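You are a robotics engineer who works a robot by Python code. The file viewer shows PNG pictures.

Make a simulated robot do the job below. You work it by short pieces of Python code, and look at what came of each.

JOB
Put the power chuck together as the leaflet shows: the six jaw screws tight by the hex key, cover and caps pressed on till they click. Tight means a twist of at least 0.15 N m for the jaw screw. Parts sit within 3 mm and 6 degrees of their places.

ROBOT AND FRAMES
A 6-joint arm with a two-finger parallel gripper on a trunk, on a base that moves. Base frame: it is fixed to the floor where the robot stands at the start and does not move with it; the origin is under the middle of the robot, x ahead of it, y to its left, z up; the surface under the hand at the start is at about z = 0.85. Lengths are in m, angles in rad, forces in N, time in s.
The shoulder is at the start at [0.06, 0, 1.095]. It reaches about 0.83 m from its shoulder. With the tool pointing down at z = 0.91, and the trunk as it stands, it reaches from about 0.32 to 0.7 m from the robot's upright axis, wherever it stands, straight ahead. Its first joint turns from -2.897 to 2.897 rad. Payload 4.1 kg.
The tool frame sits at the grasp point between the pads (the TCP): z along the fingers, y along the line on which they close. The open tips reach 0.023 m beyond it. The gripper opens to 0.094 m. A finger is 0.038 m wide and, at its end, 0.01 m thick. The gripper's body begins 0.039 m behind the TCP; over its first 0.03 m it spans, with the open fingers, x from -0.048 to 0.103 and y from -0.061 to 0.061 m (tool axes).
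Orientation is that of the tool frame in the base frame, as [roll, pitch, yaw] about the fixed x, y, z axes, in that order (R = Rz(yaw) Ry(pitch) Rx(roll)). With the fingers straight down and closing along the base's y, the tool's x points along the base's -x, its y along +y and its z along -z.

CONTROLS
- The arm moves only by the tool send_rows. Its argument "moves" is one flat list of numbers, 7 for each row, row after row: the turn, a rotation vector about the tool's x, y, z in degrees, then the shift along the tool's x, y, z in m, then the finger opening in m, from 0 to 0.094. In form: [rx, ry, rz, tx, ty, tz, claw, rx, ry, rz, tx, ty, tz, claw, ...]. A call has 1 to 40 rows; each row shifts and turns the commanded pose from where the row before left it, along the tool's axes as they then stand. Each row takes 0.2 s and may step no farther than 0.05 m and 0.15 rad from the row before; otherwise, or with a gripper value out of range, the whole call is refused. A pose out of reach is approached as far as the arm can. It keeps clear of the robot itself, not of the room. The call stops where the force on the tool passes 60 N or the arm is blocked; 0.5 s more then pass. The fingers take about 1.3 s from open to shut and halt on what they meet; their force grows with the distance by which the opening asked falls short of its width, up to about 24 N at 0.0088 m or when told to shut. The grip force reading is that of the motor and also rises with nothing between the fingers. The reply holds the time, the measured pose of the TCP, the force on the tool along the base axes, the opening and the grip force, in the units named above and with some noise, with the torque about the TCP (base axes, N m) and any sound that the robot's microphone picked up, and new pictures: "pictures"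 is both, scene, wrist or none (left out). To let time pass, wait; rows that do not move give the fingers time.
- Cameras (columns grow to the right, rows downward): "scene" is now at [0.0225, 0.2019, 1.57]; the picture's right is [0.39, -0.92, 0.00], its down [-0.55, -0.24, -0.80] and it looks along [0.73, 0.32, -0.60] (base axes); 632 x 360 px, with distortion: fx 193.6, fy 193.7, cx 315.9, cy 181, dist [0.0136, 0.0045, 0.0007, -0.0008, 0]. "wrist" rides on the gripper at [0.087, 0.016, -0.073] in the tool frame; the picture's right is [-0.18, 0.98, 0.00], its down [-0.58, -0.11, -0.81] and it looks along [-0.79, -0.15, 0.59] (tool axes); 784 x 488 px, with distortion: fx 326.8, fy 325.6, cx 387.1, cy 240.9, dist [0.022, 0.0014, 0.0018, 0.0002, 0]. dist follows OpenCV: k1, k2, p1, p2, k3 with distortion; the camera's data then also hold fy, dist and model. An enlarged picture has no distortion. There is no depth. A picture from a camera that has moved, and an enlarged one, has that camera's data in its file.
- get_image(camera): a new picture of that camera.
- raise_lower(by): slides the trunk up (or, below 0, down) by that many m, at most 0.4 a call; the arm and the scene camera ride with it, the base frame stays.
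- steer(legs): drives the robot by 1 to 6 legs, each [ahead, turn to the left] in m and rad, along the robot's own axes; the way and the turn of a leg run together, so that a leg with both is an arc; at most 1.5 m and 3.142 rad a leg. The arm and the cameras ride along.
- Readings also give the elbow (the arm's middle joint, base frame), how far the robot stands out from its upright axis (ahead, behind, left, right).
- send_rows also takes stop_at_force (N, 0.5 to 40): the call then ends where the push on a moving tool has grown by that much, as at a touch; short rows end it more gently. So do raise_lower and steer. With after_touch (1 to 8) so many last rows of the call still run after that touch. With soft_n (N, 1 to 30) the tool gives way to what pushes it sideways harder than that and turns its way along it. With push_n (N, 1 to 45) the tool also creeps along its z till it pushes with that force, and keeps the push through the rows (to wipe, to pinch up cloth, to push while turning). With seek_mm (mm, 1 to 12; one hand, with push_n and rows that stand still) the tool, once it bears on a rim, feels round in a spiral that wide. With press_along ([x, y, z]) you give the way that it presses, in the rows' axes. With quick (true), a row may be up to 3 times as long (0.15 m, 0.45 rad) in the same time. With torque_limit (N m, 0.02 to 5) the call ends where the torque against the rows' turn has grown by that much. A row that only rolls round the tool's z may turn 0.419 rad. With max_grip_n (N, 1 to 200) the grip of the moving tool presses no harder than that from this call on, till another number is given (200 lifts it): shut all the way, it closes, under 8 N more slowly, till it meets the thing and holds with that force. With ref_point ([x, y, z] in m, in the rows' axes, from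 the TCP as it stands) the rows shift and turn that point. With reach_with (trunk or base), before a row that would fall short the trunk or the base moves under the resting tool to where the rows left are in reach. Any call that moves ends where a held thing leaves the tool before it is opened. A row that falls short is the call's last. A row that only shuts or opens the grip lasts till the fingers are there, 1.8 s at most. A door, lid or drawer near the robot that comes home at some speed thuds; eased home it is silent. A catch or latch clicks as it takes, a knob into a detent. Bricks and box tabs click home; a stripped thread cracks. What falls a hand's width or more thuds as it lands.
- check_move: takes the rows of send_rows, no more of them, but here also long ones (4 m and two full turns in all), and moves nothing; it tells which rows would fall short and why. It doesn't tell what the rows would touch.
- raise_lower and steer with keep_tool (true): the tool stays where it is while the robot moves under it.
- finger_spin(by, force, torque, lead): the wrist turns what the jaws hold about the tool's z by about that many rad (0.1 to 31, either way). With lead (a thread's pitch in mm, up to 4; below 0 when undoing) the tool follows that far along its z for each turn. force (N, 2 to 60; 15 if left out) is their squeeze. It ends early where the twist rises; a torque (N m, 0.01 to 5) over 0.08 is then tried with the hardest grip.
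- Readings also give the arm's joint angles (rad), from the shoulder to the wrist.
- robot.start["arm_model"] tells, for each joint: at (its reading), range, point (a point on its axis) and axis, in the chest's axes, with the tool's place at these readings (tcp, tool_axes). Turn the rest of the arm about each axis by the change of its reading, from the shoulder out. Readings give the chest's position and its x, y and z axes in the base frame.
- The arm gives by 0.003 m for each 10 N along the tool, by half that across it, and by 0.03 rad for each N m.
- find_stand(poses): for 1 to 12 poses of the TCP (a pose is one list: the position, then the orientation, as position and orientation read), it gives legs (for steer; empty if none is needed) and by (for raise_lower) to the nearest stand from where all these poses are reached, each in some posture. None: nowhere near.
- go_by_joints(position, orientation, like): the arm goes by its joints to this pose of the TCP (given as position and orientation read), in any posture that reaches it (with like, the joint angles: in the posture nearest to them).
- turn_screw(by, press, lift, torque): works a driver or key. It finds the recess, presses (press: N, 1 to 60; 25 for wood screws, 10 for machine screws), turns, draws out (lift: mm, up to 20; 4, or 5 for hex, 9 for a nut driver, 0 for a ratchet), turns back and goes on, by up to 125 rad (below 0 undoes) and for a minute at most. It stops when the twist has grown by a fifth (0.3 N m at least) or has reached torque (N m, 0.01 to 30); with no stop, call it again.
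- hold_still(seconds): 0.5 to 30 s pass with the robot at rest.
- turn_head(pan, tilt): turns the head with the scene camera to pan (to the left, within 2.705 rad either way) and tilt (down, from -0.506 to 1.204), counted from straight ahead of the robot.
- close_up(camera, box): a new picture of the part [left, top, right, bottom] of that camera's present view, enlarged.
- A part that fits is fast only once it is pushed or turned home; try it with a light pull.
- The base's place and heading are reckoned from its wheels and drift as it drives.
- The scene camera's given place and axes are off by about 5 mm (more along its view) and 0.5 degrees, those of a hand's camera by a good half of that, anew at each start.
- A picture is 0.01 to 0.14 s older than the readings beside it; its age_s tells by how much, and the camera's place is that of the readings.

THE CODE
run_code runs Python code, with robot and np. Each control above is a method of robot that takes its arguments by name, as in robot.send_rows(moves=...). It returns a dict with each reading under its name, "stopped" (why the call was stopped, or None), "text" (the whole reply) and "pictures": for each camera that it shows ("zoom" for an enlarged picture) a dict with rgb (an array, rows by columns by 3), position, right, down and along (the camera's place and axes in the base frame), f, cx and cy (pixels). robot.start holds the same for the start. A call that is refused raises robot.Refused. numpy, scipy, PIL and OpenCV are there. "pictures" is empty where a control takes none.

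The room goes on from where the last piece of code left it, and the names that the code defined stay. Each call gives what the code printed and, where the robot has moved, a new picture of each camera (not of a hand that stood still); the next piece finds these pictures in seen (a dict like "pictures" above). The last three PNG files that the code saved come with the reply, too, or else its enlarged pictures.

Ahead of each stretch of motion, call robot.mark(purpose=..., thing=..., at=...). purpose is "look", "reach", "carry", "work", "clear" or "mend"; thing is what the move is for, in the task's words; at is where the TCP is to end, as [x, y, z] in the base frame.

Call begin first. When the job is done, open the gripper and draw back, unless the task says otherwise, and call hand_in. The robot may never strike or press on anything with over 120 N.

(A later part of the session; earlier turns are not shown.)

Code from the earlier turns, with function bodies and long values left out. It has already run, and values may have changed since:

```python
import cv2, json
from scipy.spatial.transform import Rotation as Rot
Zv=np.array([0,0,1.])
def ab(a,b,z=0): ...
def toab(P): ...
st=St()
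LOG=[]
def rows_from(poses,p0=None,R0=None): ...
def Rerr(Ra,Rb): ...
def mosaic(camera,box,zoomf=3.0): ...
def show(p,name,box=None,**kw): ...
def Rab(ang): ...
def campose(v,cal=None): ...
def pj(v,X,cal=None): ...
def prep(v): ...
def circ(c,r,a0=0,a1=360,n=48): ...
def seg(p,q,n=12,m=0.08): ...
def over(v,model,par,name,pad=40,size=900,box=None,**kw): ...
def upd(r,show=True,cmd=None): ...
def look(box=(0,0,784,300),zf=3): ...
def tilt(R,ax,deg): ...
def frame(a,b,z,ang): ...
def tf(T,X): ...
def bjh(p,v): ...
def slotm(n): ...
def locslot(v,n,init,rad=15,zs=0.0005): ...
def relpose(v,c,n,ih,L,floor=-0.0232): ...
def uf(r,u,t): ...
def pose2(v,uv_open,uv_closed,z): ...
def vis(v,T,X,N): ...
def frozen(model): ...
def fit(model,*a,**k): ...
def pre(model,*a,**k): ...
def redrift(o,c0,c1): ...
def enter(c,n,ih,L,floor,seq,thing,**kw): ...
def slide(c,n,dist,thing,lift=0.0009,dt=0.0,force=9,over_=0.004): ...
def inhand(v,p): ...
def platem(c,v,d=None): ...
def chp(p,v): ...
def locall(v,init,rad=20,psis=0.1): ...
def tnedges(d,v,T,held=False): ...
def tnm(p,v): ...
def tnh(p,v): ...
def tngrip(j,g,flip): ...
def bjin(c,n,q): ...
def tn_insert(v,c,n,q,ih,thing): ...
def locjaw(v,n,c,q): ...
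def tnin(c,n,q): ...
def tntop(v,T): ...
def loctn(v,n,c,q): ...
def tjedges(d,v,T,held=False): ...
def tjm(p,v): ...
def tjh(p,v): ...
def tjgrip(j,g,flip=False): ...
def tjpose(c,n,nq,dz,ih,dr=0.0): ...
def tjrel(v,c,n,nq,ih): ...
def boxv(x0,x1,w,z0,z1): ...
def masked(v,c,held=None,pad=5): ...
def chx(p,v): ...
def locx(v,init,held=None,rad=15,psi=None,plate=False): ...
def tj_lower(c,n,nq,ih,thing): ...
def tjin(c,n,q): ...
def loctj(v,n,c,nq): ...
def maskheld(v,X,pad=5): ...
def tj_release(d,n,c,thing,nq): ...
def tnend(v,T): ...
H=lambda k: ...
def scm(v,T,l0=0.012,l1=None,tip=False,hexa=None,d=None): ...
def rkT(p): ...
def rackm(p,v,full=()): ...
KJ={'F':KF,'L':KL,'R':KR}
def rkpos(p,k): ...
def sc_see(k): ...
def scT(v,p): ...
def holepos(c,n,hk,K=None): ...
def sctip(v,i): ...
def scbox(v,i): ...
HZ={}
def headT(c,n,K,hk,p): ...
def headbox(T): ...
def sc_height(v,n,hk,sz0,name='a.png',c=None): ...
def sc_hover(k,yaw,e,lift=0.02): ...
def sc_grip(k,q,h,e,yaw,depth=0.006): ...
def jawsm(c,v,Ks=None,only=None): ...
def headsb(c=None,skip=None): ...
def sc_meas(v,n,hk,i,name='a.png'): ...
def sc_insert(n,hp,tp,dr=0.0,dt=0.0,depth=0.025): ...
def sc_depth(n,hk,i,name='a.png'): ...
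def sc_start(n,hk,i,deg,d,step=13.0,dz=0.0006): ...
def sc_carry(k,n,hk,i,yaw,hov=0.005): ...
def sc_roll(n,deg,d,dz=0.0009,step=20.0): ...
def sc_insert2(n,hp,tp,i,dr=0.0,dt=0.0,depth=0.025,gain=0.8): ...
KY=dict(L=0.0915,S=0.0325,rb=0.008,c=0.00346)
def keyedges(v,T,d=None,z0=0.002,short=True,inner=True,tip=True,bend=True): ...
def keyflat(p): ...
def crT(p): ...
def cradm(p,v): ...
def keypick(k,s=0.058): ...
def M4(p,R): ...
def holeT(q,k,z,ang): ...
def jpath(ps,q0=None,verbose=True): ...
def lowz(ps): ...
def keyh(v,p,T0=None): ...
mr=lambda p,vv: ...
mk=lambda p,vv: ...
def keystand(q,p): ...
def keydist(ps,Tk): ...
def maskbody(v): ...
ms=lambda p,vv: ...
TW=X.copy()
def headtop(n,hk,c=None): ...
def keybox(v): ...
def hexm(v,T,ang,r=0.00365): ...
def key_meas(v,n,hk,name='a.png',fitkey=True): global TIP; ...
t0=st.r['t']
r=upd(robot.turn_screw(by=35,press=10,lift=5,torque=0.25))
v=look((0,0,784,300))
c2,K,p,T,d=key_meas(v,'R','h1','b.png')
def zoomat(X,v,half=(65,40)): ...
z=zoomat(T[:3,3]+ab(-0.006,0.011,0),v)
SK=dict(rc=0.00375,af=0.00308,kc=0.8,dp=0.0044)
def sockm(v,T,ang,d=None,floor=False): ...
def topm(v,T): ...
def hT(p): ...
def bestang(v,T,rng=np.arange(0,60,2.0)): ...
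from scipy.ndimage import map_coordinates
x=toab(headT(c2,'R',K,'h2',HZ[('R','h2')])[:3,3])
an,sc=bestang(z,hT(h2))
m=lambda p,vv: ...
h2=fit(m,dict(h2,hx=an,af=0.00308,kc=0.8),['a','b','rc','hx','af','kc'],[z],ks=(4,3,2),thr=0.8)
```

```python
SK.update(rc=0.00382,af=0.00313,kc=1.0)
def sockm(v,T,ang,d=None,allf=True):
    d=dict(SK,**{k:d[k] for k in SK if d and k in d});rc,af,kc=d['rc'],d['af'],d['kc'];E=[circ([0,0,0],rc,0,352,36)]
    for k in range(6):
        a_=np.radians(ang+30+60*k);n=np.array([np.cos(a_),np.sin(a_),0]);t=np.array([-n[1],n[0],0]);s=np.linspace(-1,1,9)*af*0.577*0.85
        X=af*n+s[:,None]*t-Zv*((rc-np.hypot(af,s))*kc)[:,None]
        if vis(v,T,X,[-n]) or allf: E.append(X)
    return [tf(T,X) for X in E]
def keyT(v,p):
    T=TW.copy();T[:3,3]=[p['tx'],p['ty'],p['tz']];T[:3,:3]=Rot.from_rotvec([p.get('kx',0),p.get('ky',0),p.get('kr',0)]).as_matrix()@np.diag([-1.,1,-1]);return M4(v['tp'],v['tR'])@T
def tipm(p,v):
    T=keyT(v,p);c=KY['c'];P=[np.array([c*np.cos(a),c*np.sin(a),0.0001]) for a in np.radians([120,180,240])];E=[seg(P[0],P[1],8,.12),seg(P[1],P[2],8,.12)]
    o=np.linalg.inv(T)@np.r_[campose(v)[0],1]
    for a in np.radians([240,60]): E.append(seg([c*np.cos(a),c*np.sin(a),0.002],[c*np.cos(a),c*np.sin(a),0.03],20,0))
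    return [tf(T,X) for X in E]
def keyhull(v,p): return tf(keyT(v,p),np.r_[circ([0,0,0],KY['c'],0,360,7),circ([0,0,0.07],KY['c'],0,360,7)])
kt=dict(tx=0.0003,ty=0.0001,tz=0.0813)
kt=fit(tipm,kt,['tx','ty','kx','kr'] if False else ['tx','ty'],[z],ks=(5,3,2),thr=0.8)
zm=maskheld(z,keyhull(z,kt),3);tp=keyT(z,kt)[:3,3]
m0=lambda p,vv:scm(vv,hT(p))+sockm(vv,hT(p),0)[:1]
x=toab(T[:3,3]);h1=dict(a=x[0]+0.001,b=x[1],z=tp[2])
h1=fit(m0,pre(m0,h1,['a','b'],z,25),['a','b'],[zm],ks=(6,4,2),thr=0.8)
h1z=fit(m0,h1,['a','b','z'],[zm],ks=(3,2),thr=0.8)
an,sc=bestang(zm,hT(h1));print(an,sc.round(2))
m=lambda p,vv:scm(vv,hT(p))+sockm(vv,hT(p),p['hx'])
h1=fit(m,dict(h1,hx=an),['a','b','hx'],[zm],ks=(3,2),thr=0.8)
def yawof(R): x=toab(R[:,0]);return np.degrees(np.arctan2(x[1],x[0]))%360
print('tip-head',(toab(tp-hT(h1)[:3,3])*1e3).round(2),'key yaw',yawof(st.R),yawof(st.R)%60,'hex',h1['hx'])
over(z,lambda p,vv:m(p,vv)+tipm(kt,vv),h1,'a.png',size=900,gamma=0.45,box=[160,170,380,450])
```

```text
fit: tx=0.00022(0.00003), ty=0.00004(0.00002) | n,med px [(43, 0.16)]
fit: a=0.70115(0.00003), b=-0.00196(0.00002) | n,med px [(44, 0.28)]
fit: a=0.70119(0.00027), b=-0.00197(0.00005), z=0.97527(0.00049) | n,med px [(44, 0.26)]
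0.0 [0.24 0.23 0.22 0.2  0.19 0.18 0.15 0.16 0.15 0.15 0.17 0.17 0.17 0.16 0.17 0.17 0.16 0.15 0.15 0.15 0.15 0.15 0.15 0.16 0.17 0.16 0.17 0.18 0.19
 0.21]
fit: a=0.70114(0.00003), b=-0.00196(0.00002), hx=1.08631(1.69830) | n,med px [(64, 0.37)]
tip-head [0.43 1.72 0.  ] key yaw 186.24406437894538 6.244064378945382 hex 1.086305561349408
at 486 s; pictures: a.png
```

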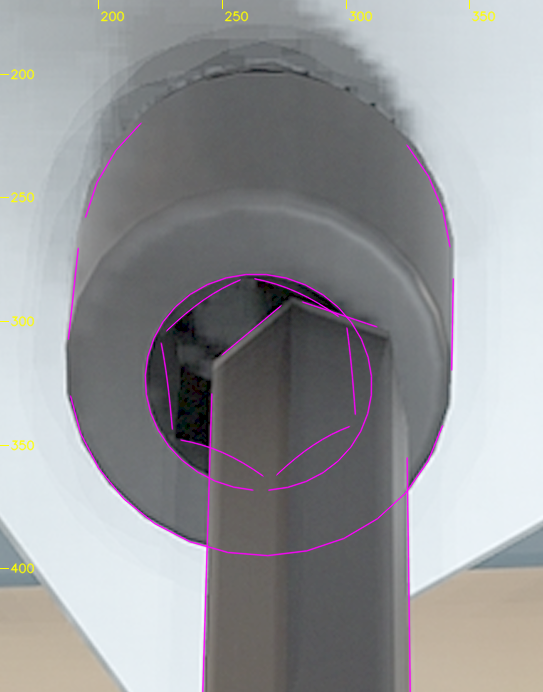

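```python
TIP=np.array([0.00022,0.00004,0.0813]);KTP=dict(kt)
def sendrows(ps,show_=True,**kw):
    rows=np.array(rows_from(ps));rows[np.abs(rows)<1e-9]=0;rows=[float(x) for x in rows]
    r=robot.send_rows(moves=rows,**kw);st.grip=ps[-1][2];upd(r,show_,cmd=None if r['stopped'] else (np.array(ps[-1][0]),ps[-1][1]));return r
def rolls(p,R0,deg,step=22.0):
    N=int(np.ceil(abs(deg)/step))+(1 if abs(deg)>step*1.5 else 0);w=np.ones(N)
    if N>2: w[0]=w[-1]=0.5
    s=np.cumsum(w)/w.sum();return [(p,R0@Rot.from_rotvec([0,0,np.radians(deg*x)]).as_matrix(),0.0) for x in s]
def key_fine(v,h0,name='a.png',hx0=None,zsig=0.0005,quiet=False):
    """h0: rough head top (base frame). returns tip-head, head pos, hex angle"""
    z=zoomat(h0,v);k=fit(tipm,KTP,['tx','ty'],[z],ks=(4,3,2),thr=0.8,verbose=not quiet,prior={'tx':(KTP['tx'],0.0001),'ty':(KTP['ty'],0.0001)})
    zm=maskheld(z,keyhull(z,k),3);tp=keyT(z,k)[:3,3];x=toab(h0);m0=lambda p,vv:scm(vv,hT(p))+sockm(vv,hT(p),0)[:1]
    h=fit(m0,pre(m0,dict(a=x[0],b=x[1],z=x[2]),['a','b'],z,30),['a','b','z'],[zm],ks=(6,4,2),thr=0.8,prior={'z':(x[2],zsig)},verbose=not quiet)
    an,sc=bestang(zm,hT(h));m=lambda p,vv:scm(vv,hT(p))+sockm(vv,hT(p),p['hx'])
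    h['hx']=an if hx0 is None else hx0;h2=fit(m,h,['hx'],[zm],ks=(4,2),thr=0.8,verbose=not quiet);hp=hT(h)[:3,3]
    print('tip-head',(toab(tp-hp)*1e3).round(2),'key yaw %.1f (%.1f) hex scan %.0f (%.2f/%.2f) fit %.1f'%(yawof(v['tR']),yawof(v['tR'])%60,an,sc.max(),np.median(sc),h2['hx']%60),'head',toab(hp))
    x=pj(z,hp)[0];over(z,lambda p,vv:m(p,vv)+tipm(k,vv),h2,name,size=800,gamma=0.45,box=[max(0,x[0]-130),max(0,x[1]-140),x[0]+130,x[1]+140])
    return tp-hp,hp,h2['hx']%60
hp=hT(h1)[:3,3];R1=Rab(181.0);R2=Rab(301.0);p1=hp+Zv*0.0022-R2@TIP
ps=[(st.p+Zv*0.002,st.R,0.0),(p1,R1,0.0)]+rolls(p1,R1,-120)
robot.mark(purpose='mend',thing='hex key',at=[float(x) for x in p1])
r=sendrows(ps);print(r['joint angles'])
v=look((0,0,784,300));c2,K,p,T,d=key_meas(v,'R','h1','b.png')
d,hp,hx=key_fine(v,T[:3,3])
```

```text
t 488.1 ab [ 0.7013 -0.0024  1.0596] F [-0.6  0.7  0.1] T [-0.04 -0.01  0.02] w 0.0058 gf 23.8 |  
[-0.045, 0.443, 0.0, 1.82, 0.002, 0.876, -2.054]
fit: a=0.65887(0.00004), b=0.07500(0.00005), z=0.92040(0.00010), psi=-1.28630(0.04035) | n,med px [(185, 0.45)]
fit: ro=0.10262(0.00005), kt=-0.00011(0.00009), kz=0.00032(0.00010), ky=-0.48372(0.12997) | n,med px [(56, 0.26)]
fit: sr=-0.00010(0.00024), st=0.00045(0.00006), sz=0.00405(0.00044) | n,med px [(26, 0.24)]
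head r -0.10 t 0.45 gap 4.05 | tip - head: r 0.14 t -0.04 z 1.56 mm | jaw ro 102.62
fit: tx=0.00021(0.00002), ty=0.00003(0.00001) | n,med px [(54, 0.08)]
fit: a=0.70138(0.00007), b=-0.00164(0.00019), z=0.97656(0.00035) | n,med px [(47, 0.3)]
fit: hx=2.82935(1.99861) | n,med px [(65, 0.22)]
tip-head [ 0.14 -0.29  1.47] key yaw 301.0 (1.0) hex scan 4 (0.46/0.30) fit 2.8 head [ 0.7014 -0.0016  0.9766]
at 488 s; pictures: scene, wrist, c.png, b.png, a.png
```

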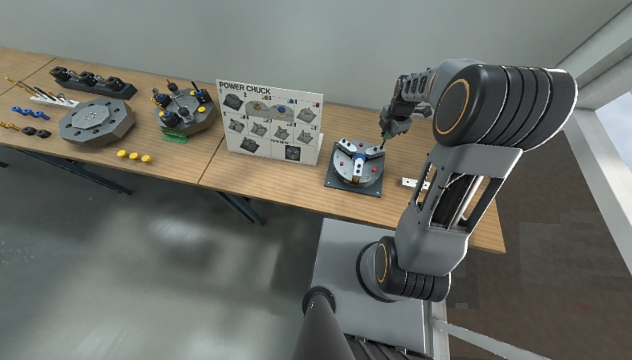

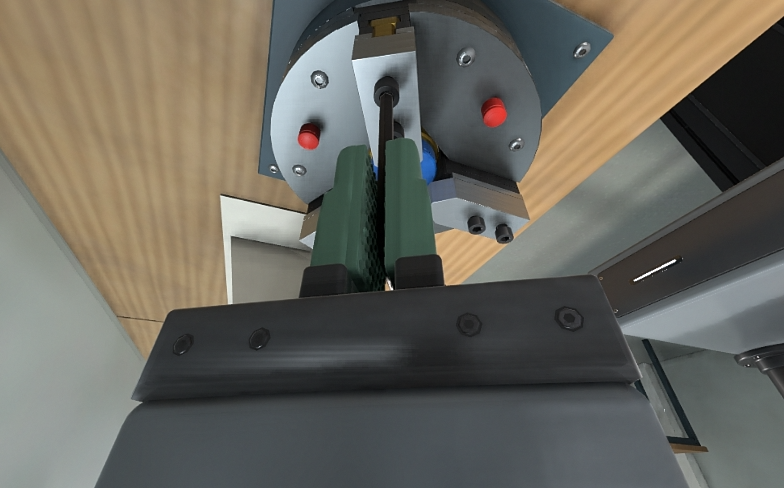

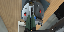

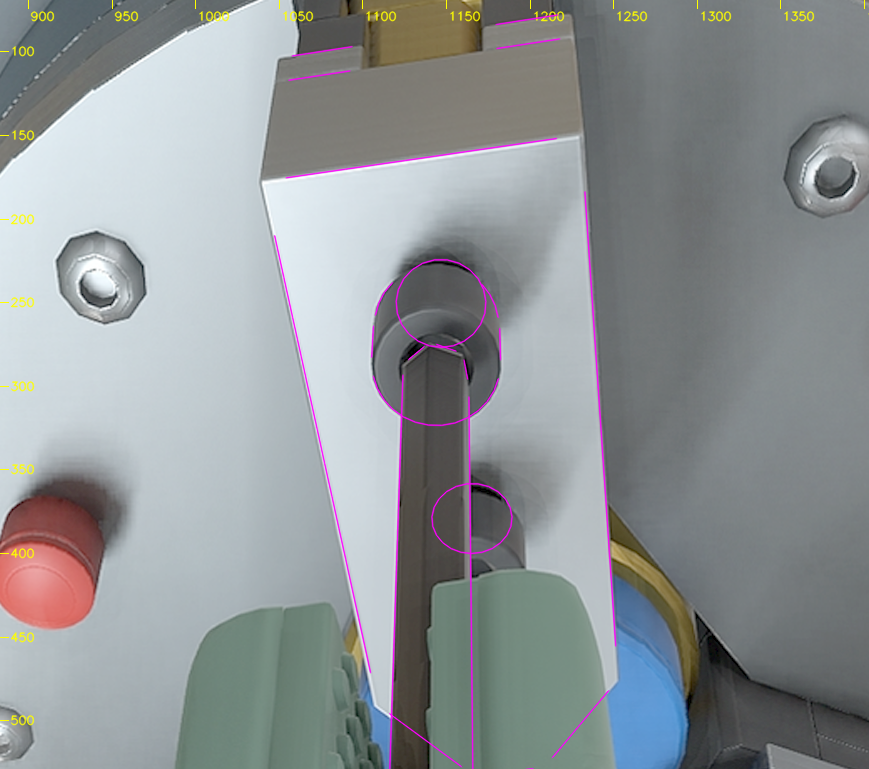

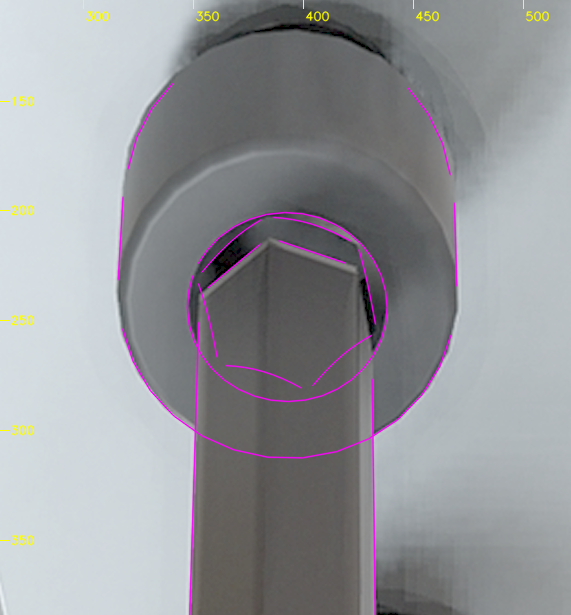

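```python
def key_in(d,dyaw=0.0,force=4.0,depth=0.0055,gain=0.8):
    p0=st.p-np.r_[d[:2],0]*gain;R=tilt(st.R,Zv,dyaw);h=d[2]
    zs=([max(h-0.003,0.0008)] if h>0.0035 else [])+[0.0005,-0.001,-0.0025,-0.004,-depth]
    ps=[(p0+Zv*(z-h),R,0.0) for z in zs];z0=st.p[2]-h
    r=sendrows(ps,stop_at_force=force);print('   depth by readings %.1f'%((z0-st.mp[2])*1e3));return r
robot.mark(purpose='work',thing='jaw screw, by the hex key',at=[float(x) for x in st.p-Zv*0.006])
pHov=st.p.copy();dHov=d.copy()
r=key_in(d,0.8)
v=look((0,0,784,300));z=zoomat(hp,v);x=pj(z,hp)[0];show(z,'a.png',size=800,gamma=0.45,box=[max(0,x[0]-130),max(0,x[1]-140),x[0]+130,x[1]+140])
print(toab(st.p-pHov)*1e3)
```

```text
t 489.4 ab [ 0.7005 -0.0021  1.0532] F [ 0.1 -0.   0.3] T [-0.03  0.    0.  ] w 0.0058 gf 24.6 |  
   depth by readings 4.7
[-0.209   0.2997 -7.0348]
at 489 s; pictures: scene, wrist, c.png, a.png
```

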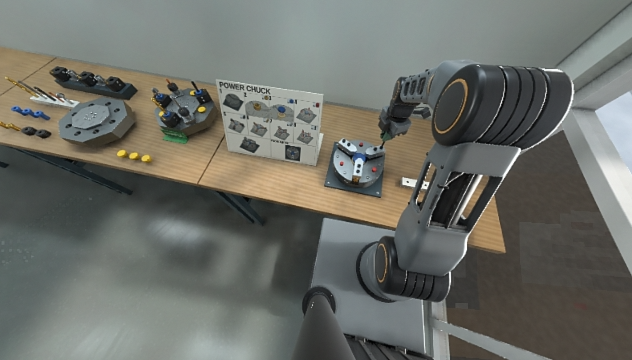

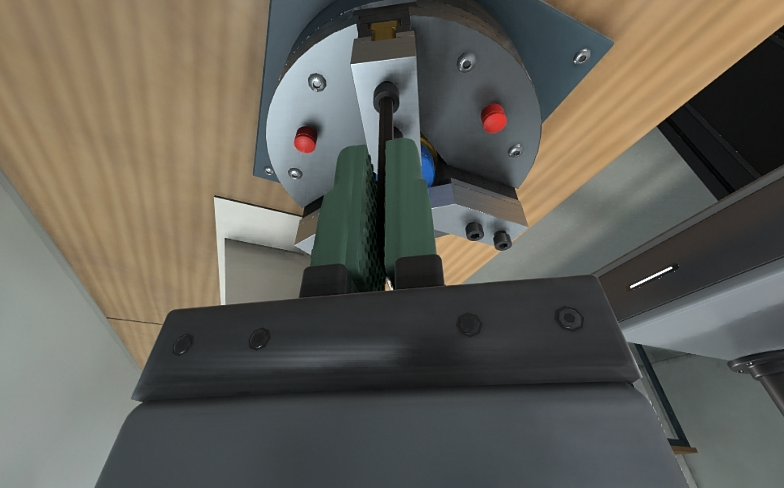

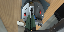

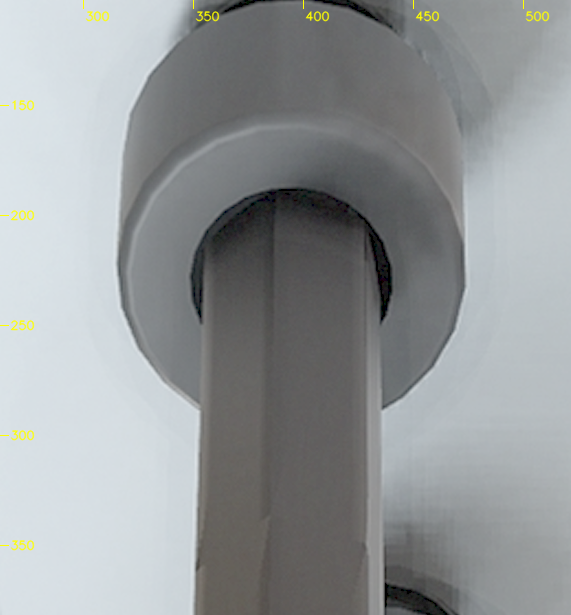

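```python
def key_depth(v,d0=0.0045,name=None):
    x0=v['tp']+v['tR']@(TIP-[0,0,d0]);z=zoomat(x0,v);k=fit(lambda p,vv:tipm(p,vv)[2:],KTP,['ty'],[z],ks=(4,2),thr=0.8,verbose=False)
    zm=maskheld(z,tf(keyT(z,k),np.r_[circ([0,0,d0+0.001],KY['c'],0,360,7),circ([0,0,0.07],KY['c'],0,360,7)]),3)
    def Tm(p): 
        T=keyT(z,dict(k,ty=p['y']));T[:3,3]+=T[:3,2]*p['d'];return T
    m=lambda p,vv:scm(vv,Tm(p))+sockm(vv,Tm(p),0)[:1]
    p=fit(m,pre(m,dict(d=d0,y=k['ty']),['d','y'],zm,25),['d','y'],[zm],ks=(5,3,2),thr=0.8,verbose=False)
    if name: x=pj(z,x0)[0];over(z,m,p,name,size=700,gamma=0.45,box=[max(0,x[0]-130),max(0,x[1]-160),x[0]+130,x[1]+120])
    print('   key depth %.2f mm, y %.2f / %.2f'%(p['d']*1e3,p['y']*1e3,k['ty']*1e3));return p['d']
key_depth(v,0.005)
pIn,RIn=st.p.copy(),st.R.copy()
r=sendrows(rolls(st.p,st.R,260,15),torque_limit=0.1);print(r['joint angles'])
v=look((0,0,784,300));key_depth(v,0.0042,'a.png')
```

```text
key depth 4.30 mm, y -0.02 / 0.04
t 493.6 ab [ 0.7017 -0.002   1.0517] F [ 1.2 -2.3  1.2] T [-0.14 -0.02  0.  ] w 0.0059 gf 24.2 |  
[-0.047, 0.457, 0.0, 1.824, -0.002, 0.86, 2.471]
   key depth 4.94 mm, y 0.10 / 0.07
at 494 s; pictures: scene, wrist, c.png, a.png
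```

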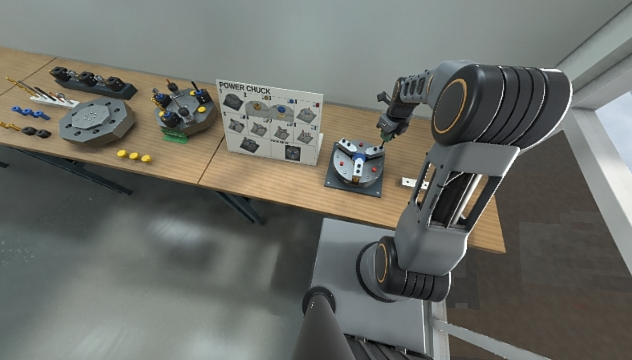

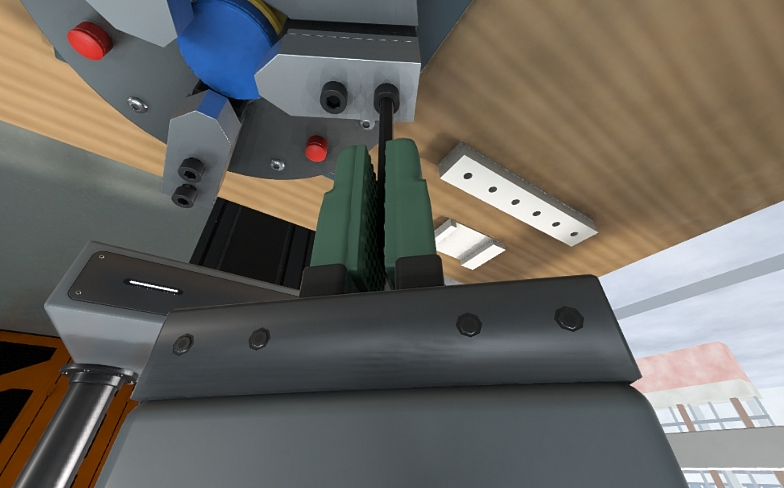

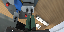

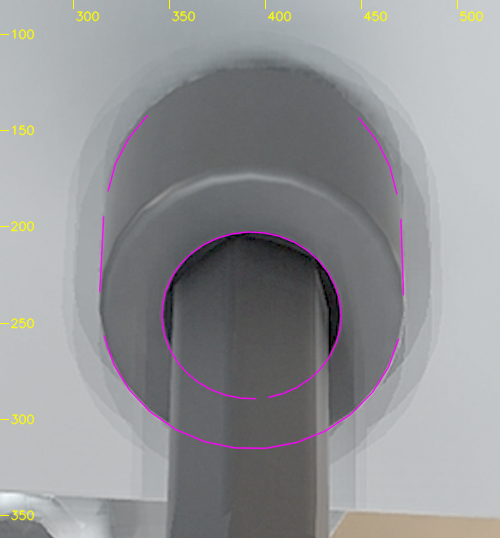

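```python
c2,K,p,T,d=key_meas(v,'R','h1','a.png')
for L_ in LOG[-4:]: print(L_['t'],toab(np.array(L_['position'])),L_['joint angles'],L_['contact_force'],L_['torque'])
print(toab(st.p),toab(pIn))
```

```text
fit: a=0.65936(0.00007), b=0.07499(0.00004), z=0.91991(0.00008), psi=-1.44447(0.03091) | n,med px [(157, 0.44)]
fit: ro=0.10214(0.00007), kt=-0.00017(0.00010), kz=0.00031(0.00010), ky=-0.63025(0.10410) | n,med px [(47, 0.44)]
fit: sr=-0.00035(0.00004), st=0.00045(0.00025), sz=0.00315(0.00041) | n,med px [(26, 0.26)]
head r -0.35 t 0.45 gap 3.15 | tip - head: r -0.04 t -0.09 z -4.68 mm | jaw ro 102.14
485.8 [0.704  0.0017 1.0566] [-0.059, 0.463, 0.0, 1.796, -0.024, 0.901, -0.019] [0.2, -0.2, 1.3] [-0.01, 0.02, 0.0]
488.1 [ 0.7013 -0.0025  1.0597] [-0.045, 0.443, 0.0, 1.82, 0.002, 0.876, -2.054] [-0.9, 0.4, 0.1] [-0.03, -0.02, 0.02]
489.4 [ 0.7002 -0.0019  1.0535] [-0.045, 0.454, 0.0, 1.826, 0.0, 0.859, -2.065] [0.1, 0.0, 0.3] [-0.03, -0.01, 0.0]
493.6 [ 0.7021 -0.0021  1.0515] [-0.047, 0.457, 0.0, 1.824, -0.002, 0.86, 2.471] [2.1, -1.6, 1.2] [-0.12, -0.08, 0.0]
[ 0.7011 -0.0013  1.0517] [ 0.701  -0.0016  1.0523]
at 494 s; pictures: a.png
```

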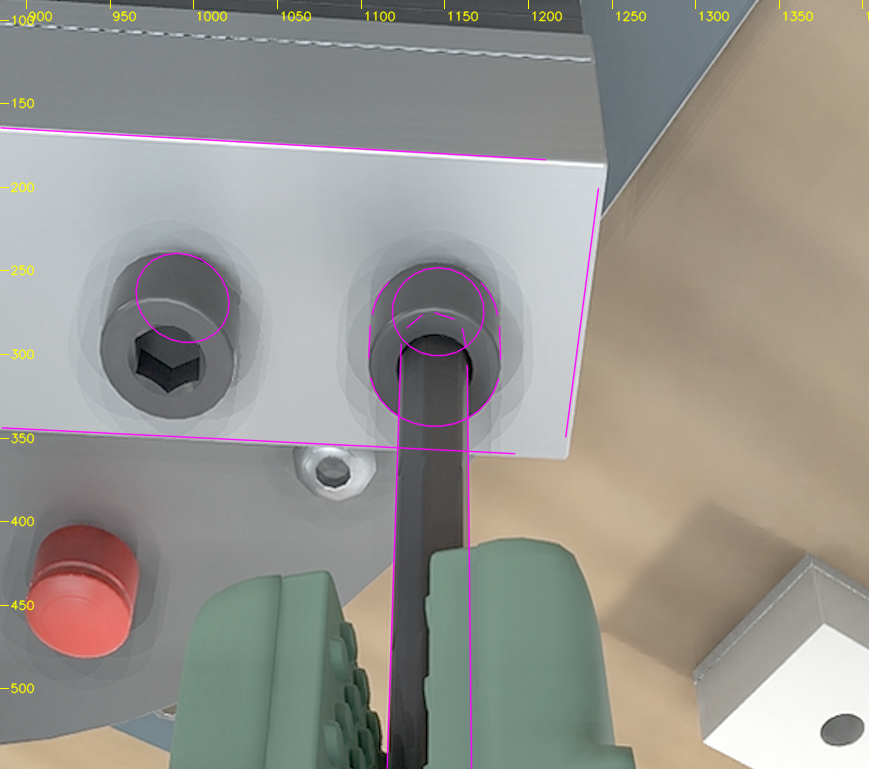

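```python
PLAY=3.5
def key_back(deg,lift=0.0066):
    R1=st.R@Rot.from_rotvec([0,0,-np.radians(PLAY)]).as_matrix();p1=st.p+Zv*lift
    ps=[(st.p+Zv*0.001,R1,0.0),(p1,R1,0.0)]+rolls(p1,R1,-deg,23)
    return sendrows(ps)
def key_look(n,hk,hx0=None):
    v=look((0,0,784,300));c2,K,p,T,d=key_meas(v,n,hk,'b.png');d2,hp,hx=key_fine(v,T[:3,3],hx0=hx0,quiet=True)
    return v,K,p,d2,hp,hx
HZ[('R','h1')]=dict(sr=-0.0001,st=0.0004,sz=0.00315);KJ['R']=dict(K,ro=0.1024,kt=-0.0002,ky=-0.5,kz=0.0003)
r=key_back(300);print(r['joint angles'])
v,K,p,d,hp,hx=key_look('R','h1',45.5)
```

```text
t 497.4 ab [ 0.7014 -0.0019  1.0596] F [0.1 0.3 0. ] T [ 0.01 -0.03  0.02] w 0.0059 gf 24.0 |  
[-0.045, 0.443, 0.0, 1.82, 0.002, 0.874, -2.827]
fit: a=0.65909(0.00004), b=0.07479(0.00005), z=0.92010(0.00008), psi=-1.27482(0.02938) | n,med px [(202, 0.35)]
fit: ro=0.10270(0.00005), kt=-0.00009(0.00008), kz=0.00034(0.00010), ky=-0.82803(0.10648) | n,med px [(64, 0.35)]
fit: sr=-0.00035(0.00022), st=0.00043(0.00015), sz=0.00333(0.00043) | n,med px [(25, 0.35)]
head r -0.35 t 0.43 gap 3.33 | tip - head: r -0.49 t -0.00 z 1.95 mm | jaw ro 102.70
tip-head [0.06 0.22 2.19] key yaw 345.4 (45.4) hex scan 46 (0.79/0.40) fit 46.3 head [ 0.7013 -0.0017  0.9752]
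at 497 s; pictures: scene, wrist, c.png, b.png, a.png
```

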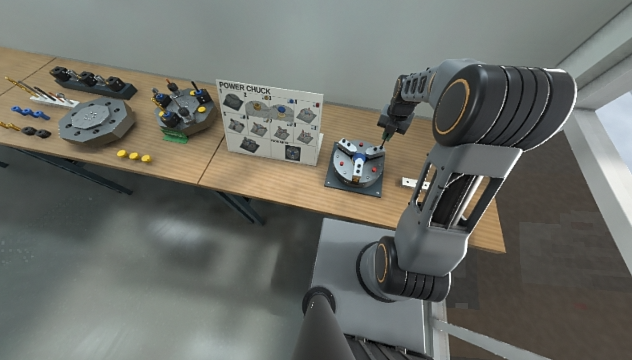

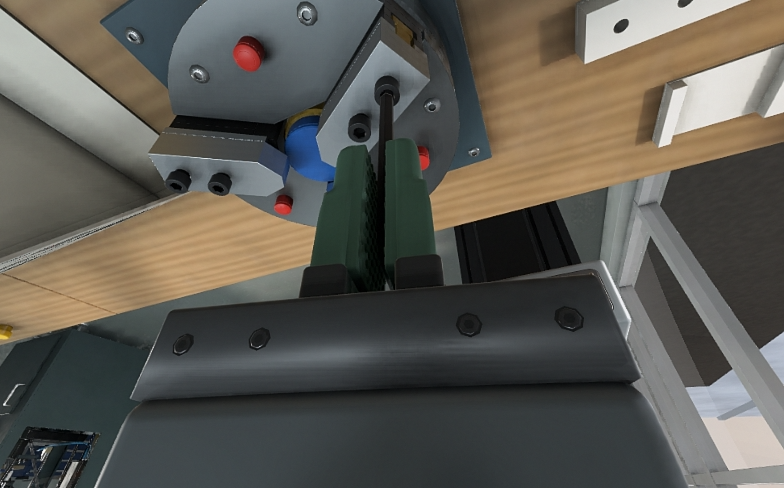

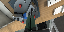

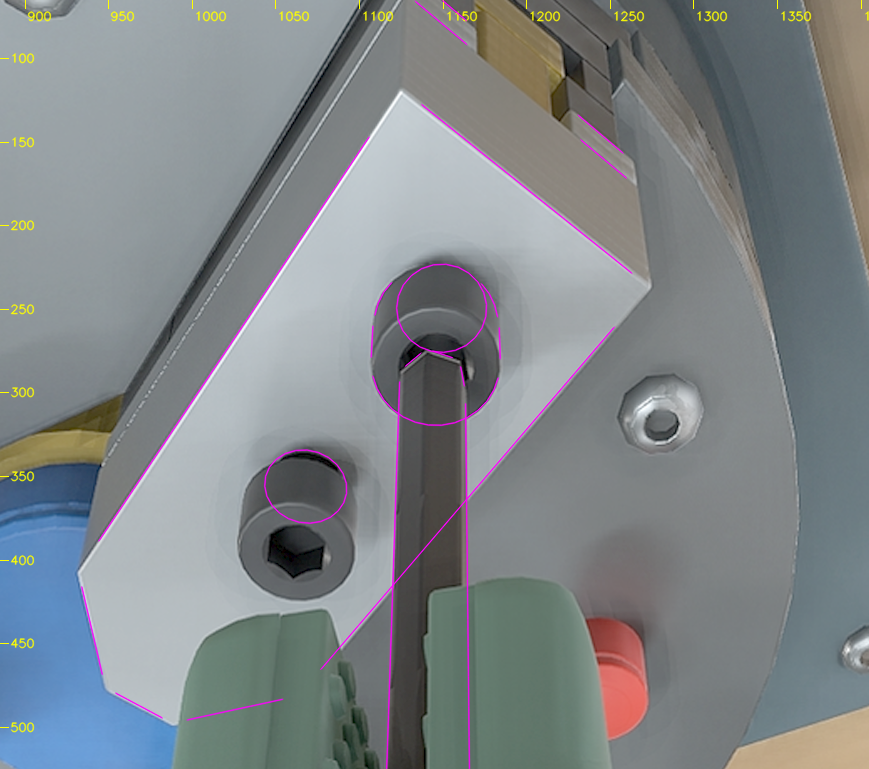

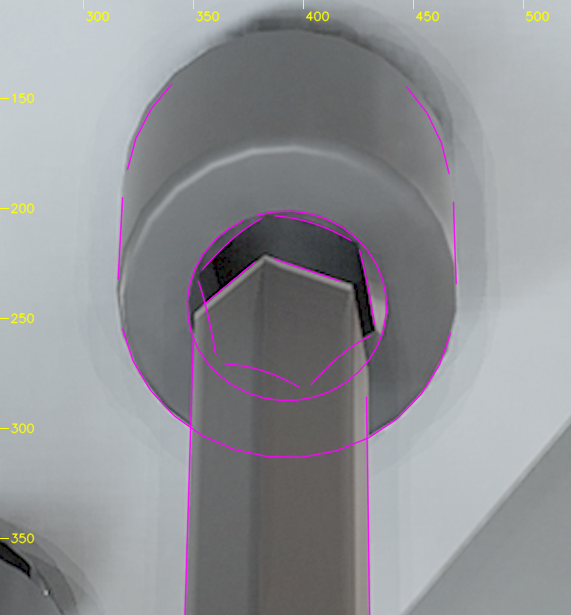

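```python
PLAY=4.3
def wrap60(x): return (x+30)%60-30
def stroke(n,hk,d,hx,deg=300,step=20,tl=0.1,depth=0.0052):
    dy=wrap60(hx-yawof(st.R));assert abs(dy)<6 and np.hypot(d[0],d[1])<0.001,(dy,d)
    z0=st.p[2]-d[2];r=key_in(d,dy,depth=depth)
    if r['stopped'] and z0-st.mp[2]<0.0028: print('NOT IN');return 'out'
    if r['stopped']: st.R=Rab(yawof(st.R))
    r=sendrows(rolls(st.p,st.R,deg+PLAY,step),torque_limit=tl);print('   j7',r['joint angles'][6])
    return 'stop' if r['stopped'] else 'ok'
def cycle(n,hk,d,hx,deg=300,back=300,**kw):
    s=stroke(n,hk,d,hx,deg,**kw)
    if s!='ok': return s,None
    HZ[(n,hk)]['sz']-=0.00125*deg/360;key_back(back,lift=0.0062)
    return s,key_look(n,hk,yawof(st.R)%60)
for _ in range(2):
    s,o=cycle('R','h1',d,hx)
    if s!='ok': break
    v,K,p,d,hp,hx=o
print(s,HZ[('R','h1')])
```

```text
t 498.7 ab [ 0.7007 -0.0026  1.0525] F [ 0.9 -0.5 -0.4] T [-0.03 -0.05  0.  ] w 0.0059 gf 23.4 |  
   depth by readings 4.0
t 502.7 ab [ 0.7015 -0.0016  1.051 ] F [-0.5 -0.8 -0.6] T [-0.07  0.01 -0.01] w 0.0059 gf 23.9 |  
   j7 2.468
t 506.5 ab [ 0.7011 -0.0015  1.057 ] F [ 0.7 -0.3 -0.2] T [-0.    0.01 -0.02] w 0.0059 gf 24.0 |  
fit: a=0.65897(0.00005), b=0.07457(0.00005), z=0.91941(0.00008), psi=-1.28579(0.03151) | n,med px [(198, 0.44)]
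fit: ro=0.10257(0.00005), kt=0.00025(0.00008), kz=0.00034(0.00010), ky=-0.69427(0.10721) | n,med px [(64, 0.4)]
fit: sr=-0.00029(0.00020), st=0.00046(0.00014), sz=0.00228(0.00045) | n,med px [(24, 0.33)]
head r -0.29 t 0.46 gap 2.28 | tip - head: r -0.43 t -0.51 z 2.06 mm | jaw ro 102.57
tip-head [-0.31 -0.07  2.3 ] key yaw 346.2 (46.2) hex scan 46 (0.54/0.29) fit 46.4 head [ 0.7014 -0.0016  0.9735]
t 507.9 ab [ 0.7015 -0.0016  1.0496] F [1.  0.1 0.6] T [-0.01  0.02  0.01] w 0.0055 gf 23.9 |  
   depth by readings 5.2
t 511.7 ab [ 0.7013 -0.0015  1.0495] F [ 0.1  0.2 -1.1] T [-0.02  0.04  0.01] w 0.0055 gf 23.6 |  
   j7 2.468
t 515.5 ab [ 0.702  -0.0015  1.0556] F [ 0.7 -0.8 -0.3] T [-0.   -0.03  0.02] w 0.0056 gf 24.1 |  
fit: a=0.65900(0.00004), b=0.07487(0.00005), z=0.91956(0.00009), psi=-1.29032(0.02835) | n,med px [(209, 0.4)]
fit: ro=0.10270(0.00005), kt=-0.00003(0.00008), kz=0.00034(0.00010), ky=-0.77231(0.10861) | n,med px [(64, 0.41)]
fit: sr=-0.00024(0.00019), st=0.00013(0.00015), sz=0.00143(0.00044) | n,med px [(25, 0.24)]
head r -0.24 t 0.13 gap 1.43 | tip - head: r -0.15 t 0.58 z 1.06 mm | jaw ro 102.70
tip-head [0.73 0.26 1.22] key yaw 346.5 (46.5) hex scan 46 (0.89/0.40) fit 46.9 head [ 0.7011 -0.0018  0.9729]
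ok {'sr': -0.0001, 'st': 0.0004, 'sz': 0.001066666666666667}
at 516 s; pictures: scene, wrist, c.png, b.png, a.png
```

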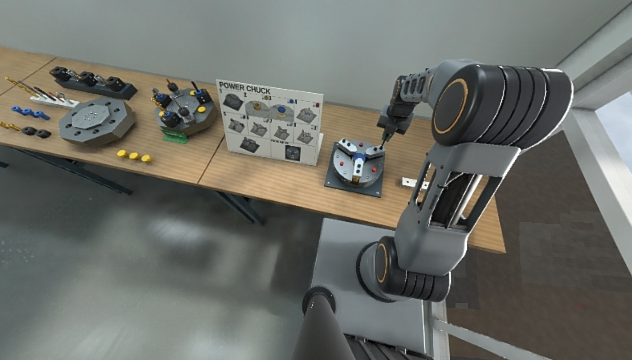

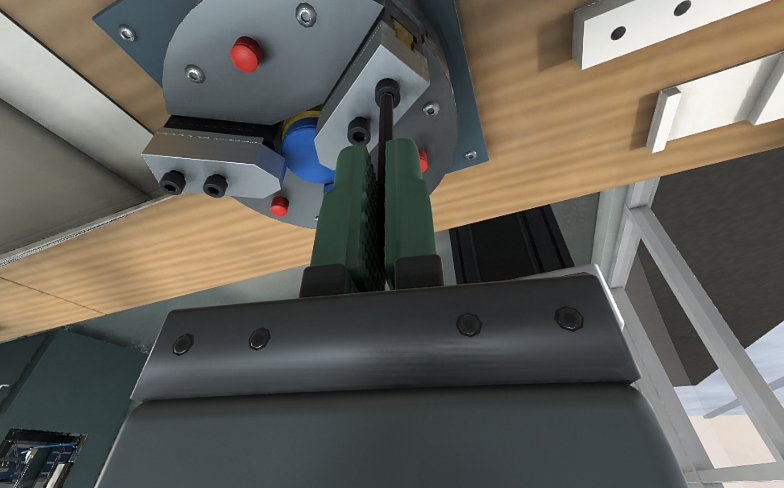

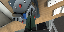

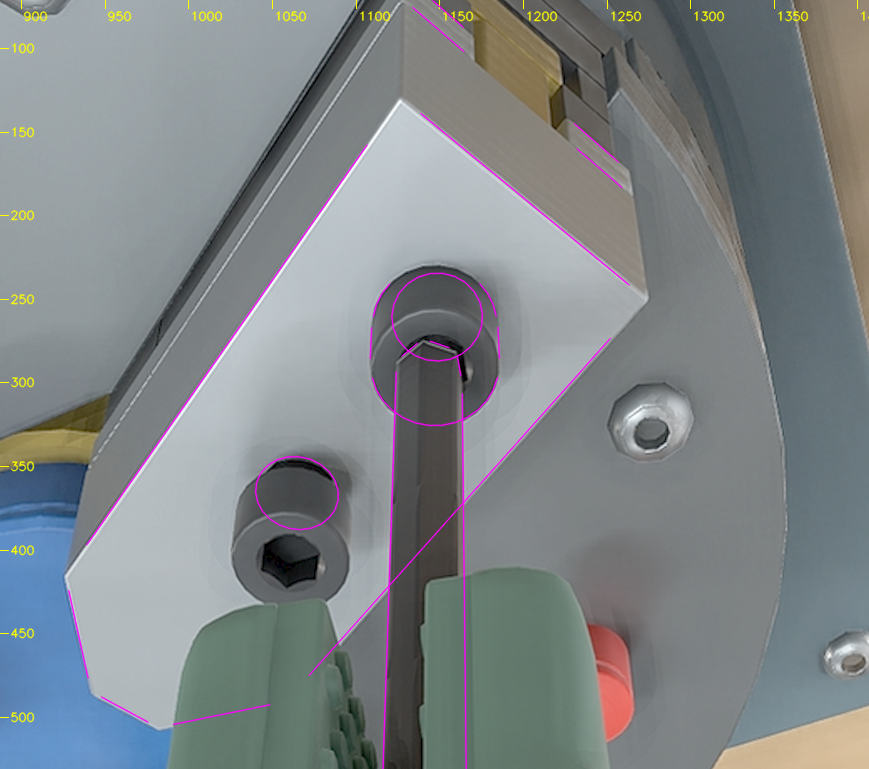

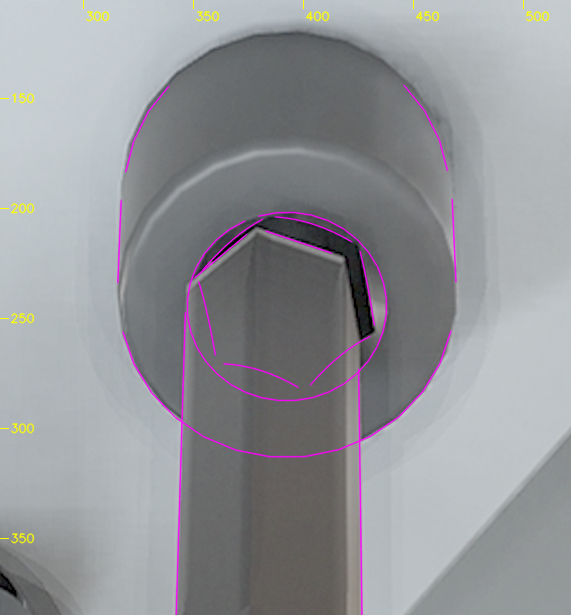

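```python
HZ[('R','h1')]['sz']=0.0012
print(fit(tipm,KTP,['tx','ty','kr'],[zoomat(hp,v)],ks=(4,3,2),thr=0.8))
d=d*[0.8,0.8,1]
s=stroke('R','h1',d,hx,300,step=9,tl=0.1);print(s,yawof(st.R))
v=look((0,0,784,300));key_depth(v,0.0042,'a.png')
```

```text
Traceback (most recent call last):
  File "code188", line 2, in <module>
    print(fit(tipm,KTP,['tx','ty','kr'],[zoomat(hp,v)],ks=(4,3,2),thr=0.8))
          ~~~^^^^^^^^^^^^^^^^^^^^^^^^^^^^^^^^^^^^^^^^^^^^^^^^^^^^^^^^^^^^^
  File "code82", line 18, in fit
    def fit(model,*a,**k): return _fit(frozen(model),*a,**k)
                                  ~~~~^^^^^^^^^^^^^^^^^^^^^^
  File "code28", line 22, in fit
    sol=least_squares(res,[par[k_] for k_ in free],x_scale='jac')
                           ~~~^^^^
KeyError: 'kr'
at 516 s; pictures: 1347_zoom.png
```

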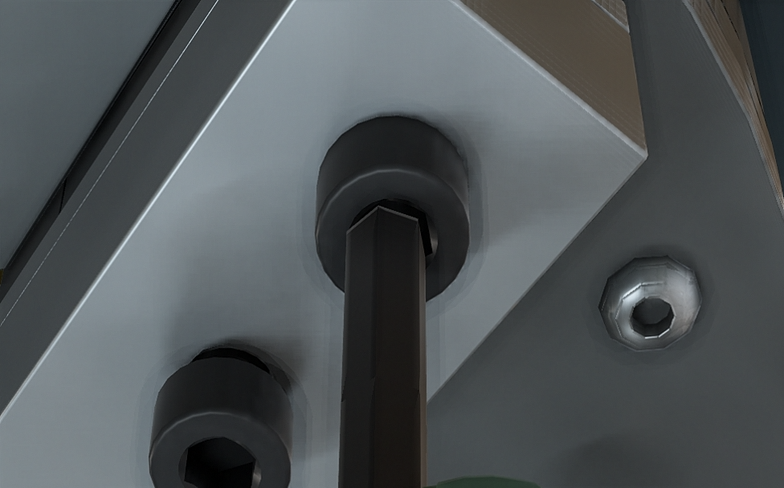

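```python
print(fit(tipm,dict(KTP,kr=0.0),['tx','ty','kr'],[zoomat(hp,v)],ks=(4,3,2),thr=0.8))
d=d*[0.8,0.8,1]
s=stroke('R','h1',d,hx,300,step=9,tl=0.1);print(s,yawof(st.R))
v=look((0,0,784,300));key_depth(v,0.0042,'a.png')
```

```text
fit: tx=0.00018(0.00003), ty=0.00005(0.00002), kr=0.00026(0.01236) | n,med px [(56, 0.13)]
{'tx': np.float64(0.00017602611420930008), 'ty': np.float64(5.059968012042996e-05), 'tz': 0.0813, 'kr': np.float64(0.00026263876361489055)}
t 517.0 ab [ 0.7014 -0.002   1.0494] F [-0.3  0.1  0.5] T [-0.04 -0.02  0.01] w 0.0056 gf 24.3 |  
   depth by readings 4.7
t 524.4 ab [ 0.7016 -0.0029  1.0492] F [ 0.8 -1.1  0.6] T [-0.    0.01  0.  ] w 0.0056 gf 24.0 |  
   j7 2.454
ok 42.58789683920191
   key depth 4.33 mm, y -0.05 / -0.02
at 524 s; pictures: scene, wrist, c.png, a.png
```

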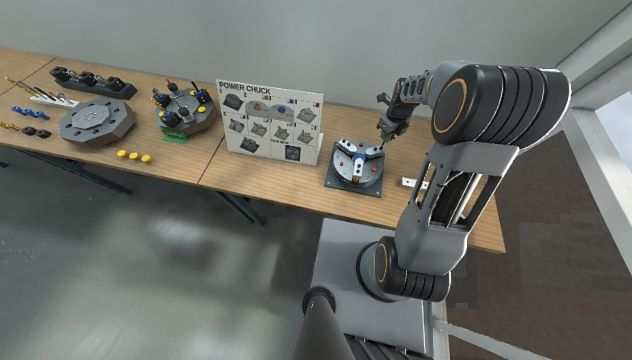

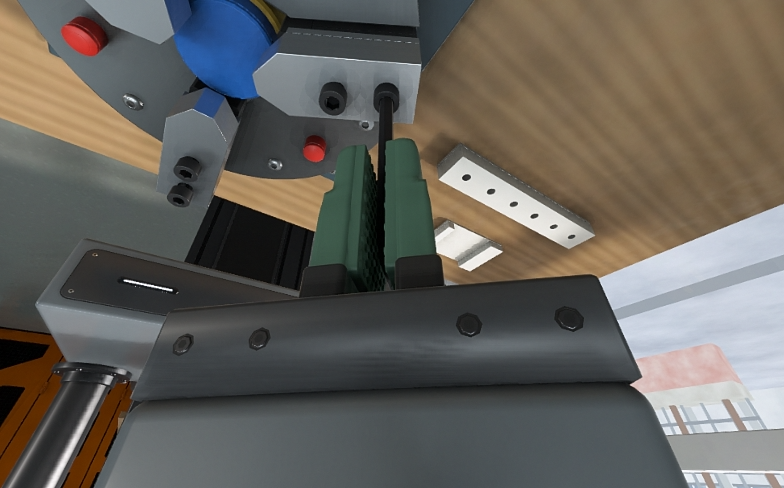

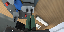

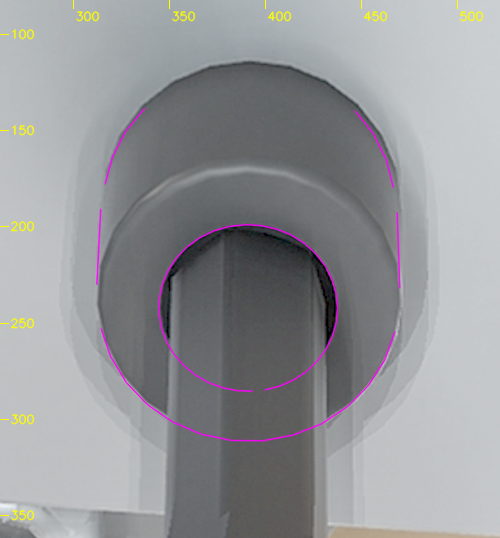

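```python
HZ[('R','h1')]['sz']=0.00016
key_back(300,lift=0.0064)
v,K,p,d,hp,hx=key_look('R','h1',yawof(st.R)%60)
y0=yawof(st.R)
s=stroke('R','h1',d*[0.8,0.8,1],hx,300,step=8.2,tl=0.08);print(s,yawof(st.R),'turned',(y0-yawof(st.R))%360)
print(st.r['text'])
```

```text
t 528.3 ab [ 0.7014 -0.002   1.0565] F [0.9 0.6 0. ] T [-0.    0.01 -0.01] w 0.0056 gf 24.3 |  
fit: a=0.65982(0.00004), b=0.07449(0.00006), z=0.91925(0.00009), psi=-1.37745(0.02985) | n,med px [(197, 0.42)]
fit: ro=0.10267(0.00005), kt=-0.00016(0.00008), kz=0.00035(0.00010), ky=-0.87787(0.11138) | n,med px [(64, 0.43)]
fit: sr=-0.00036(0.00019), st=-0.00010(0.00015), sz=0.00071(0.00045) | n,med px [(26, 0.3)]
head r -0.36 t -0.10 gap 0.71 | tip - head: r -0.48 t -0.20 z 2.45 mm | jaw ro 102.67
tip-head [0.   0.14 2.68] key yaw 347.0 (47.0) hex scan 44 (0.79/0.40) fit 46.6 head [ 0.7013 -0.0022  0.9718]
t 529.6 ab [ 0.7014 -0.0022  1.0484] F [-1.1 -0.6  0.2] T [-0.01 -0.   -0.03] w 0.0056 gf 24.0 |  
   depth by readings 4.7
t 532.9 ab [ 0.7014 -0.0021  1.0482] F [ 0.5  0.9 -0.4] T [ 0.02 -0.02  0.03] w 0.0057 gf 23.7 | stopped in row 11: the torque grew by the amount asked; the commanded pose is now the measured one 
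   j7 -1.492
stop 269.07159791273835 turned 77.92953009077536
t: 532.9
position: [0.6364, 0.2956, 1.048]
orientation: [-3.142, -0.004, -1.149]
contact_force: [0.1, 1.0, -0.4]
torque: [0.03, -0.01, 0.03]
gripper_width: 0.0057
gripper_force: 23.7
joint angles: [-0.047, 0.463, 0.0, 1.827, -0.003, 0.852, -1.492]
elbow: [0.3921, 0.1666, 1.4194]
joints allow a turn about the tool's z of: [4.363, -1.396]
trunk travel left (down, up): [-0.587, 0.003]
robot x, y, heading: [0.1852, 0.0539, 0.45]
stands out: [0.558, 0.26, 0.29, 0.268]
chest position: [0.187, 0.055, 1.1569]
chest axes: [[0.8997, 0.4366, 0.0], [-0.4366, 0.8997, -0.0001], [0.0, 0.0, 1.0]]
head pan, tilt: [0.199, 1.1]
stopped in row 11: the torque grew by the amount asked; the commanded pose is now the measured one
at 533 s; pictures: scene, wrist, c.png, b.png, a.png
```

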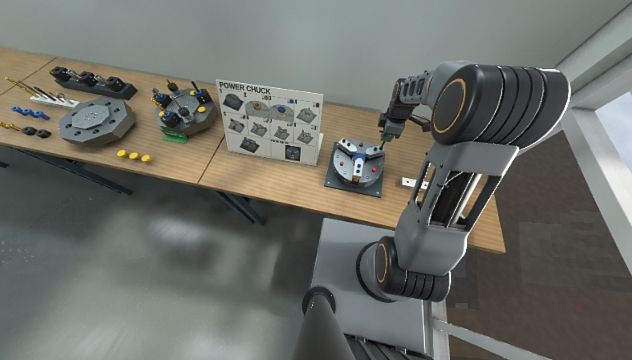

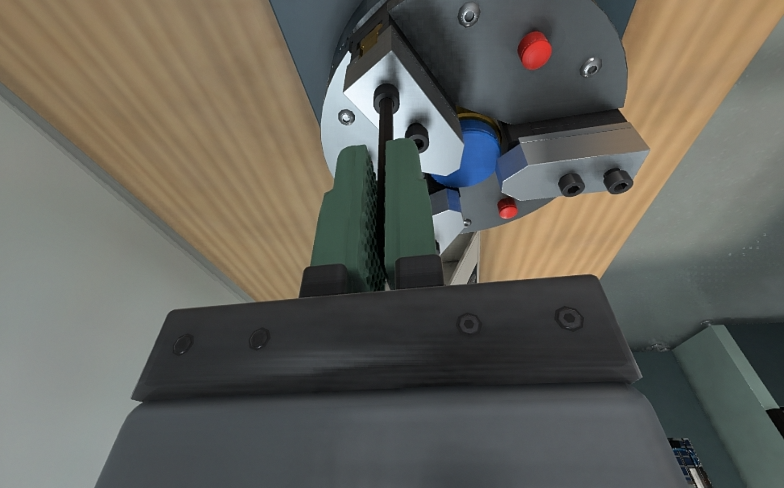

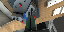

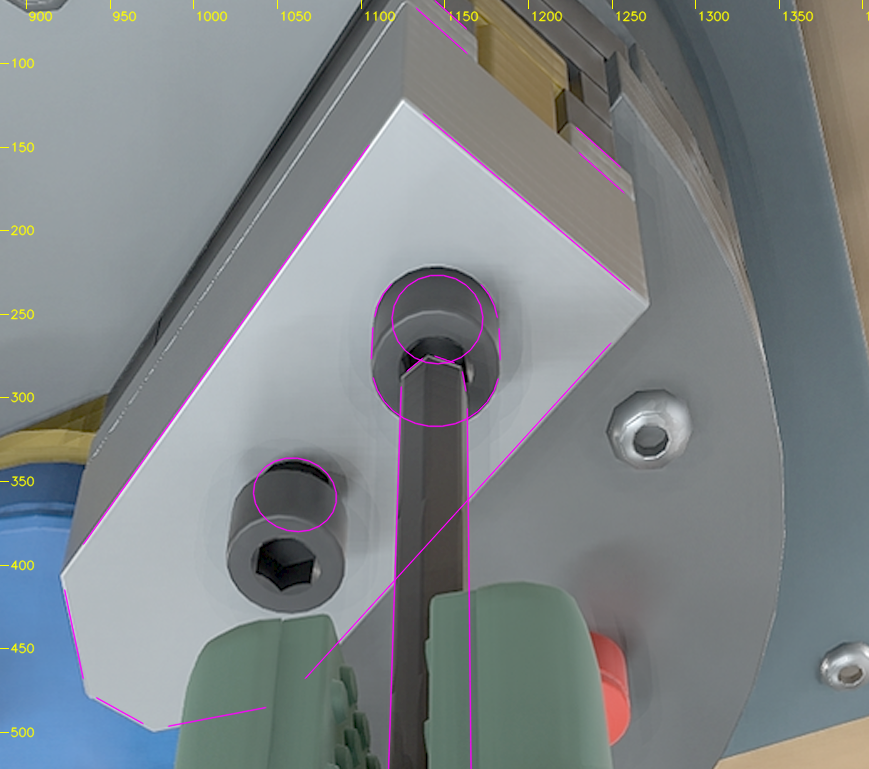

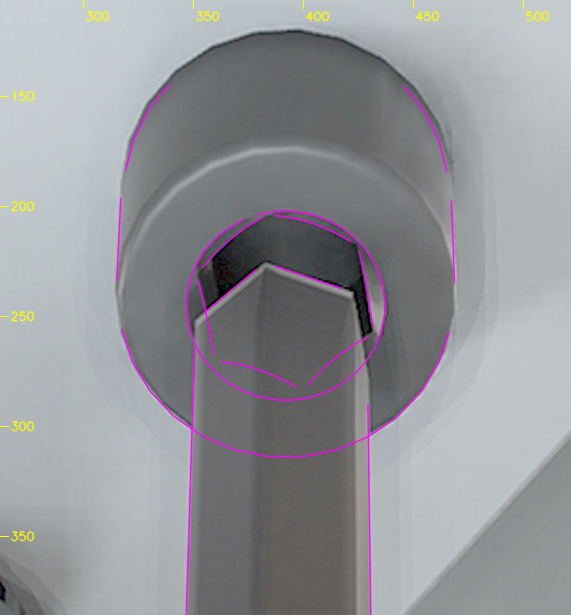

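```python
def tighten(deg=60,step=2.0,tl=0.2):
    y0=yawof(st.R);j0=st.r['joint angles'][6];N=int(deg/step)
    ps=[(st.p,st.R@Rot.from_rotvec([0,0,np.radians(step*(k+1))]).as_matrix(),0.0) for k in range(N)]
    r=sendrows(ps,torque_limit=tl);print('   turned %.1f deg'%np.degrees(r['joint angles'][6]-j0),[l for l in r['text'].split('\n') if 'sound' in l.lower() or 'heard' in l.lower()]);return r
r=tighten(60,2.0,0.2)
v=look((0,0,784,300));z=zoomat(hp,v);show(z,'a.png',size=900,gamma=0.45)
```

```text
t 539.0 ab [ 0.7015 -0.0026  1.0481] F [-0.1  0.2  0.1] T [-0.02  0.01 -0.01] w 0.0057 gf 24.1 | stopped in row 23: the torque grew by the amount asked; the commanded pose is now the measured one 
   turned 42.9 deg []
at 539 s; pictures: scene, wrist, c.png, a.png
```

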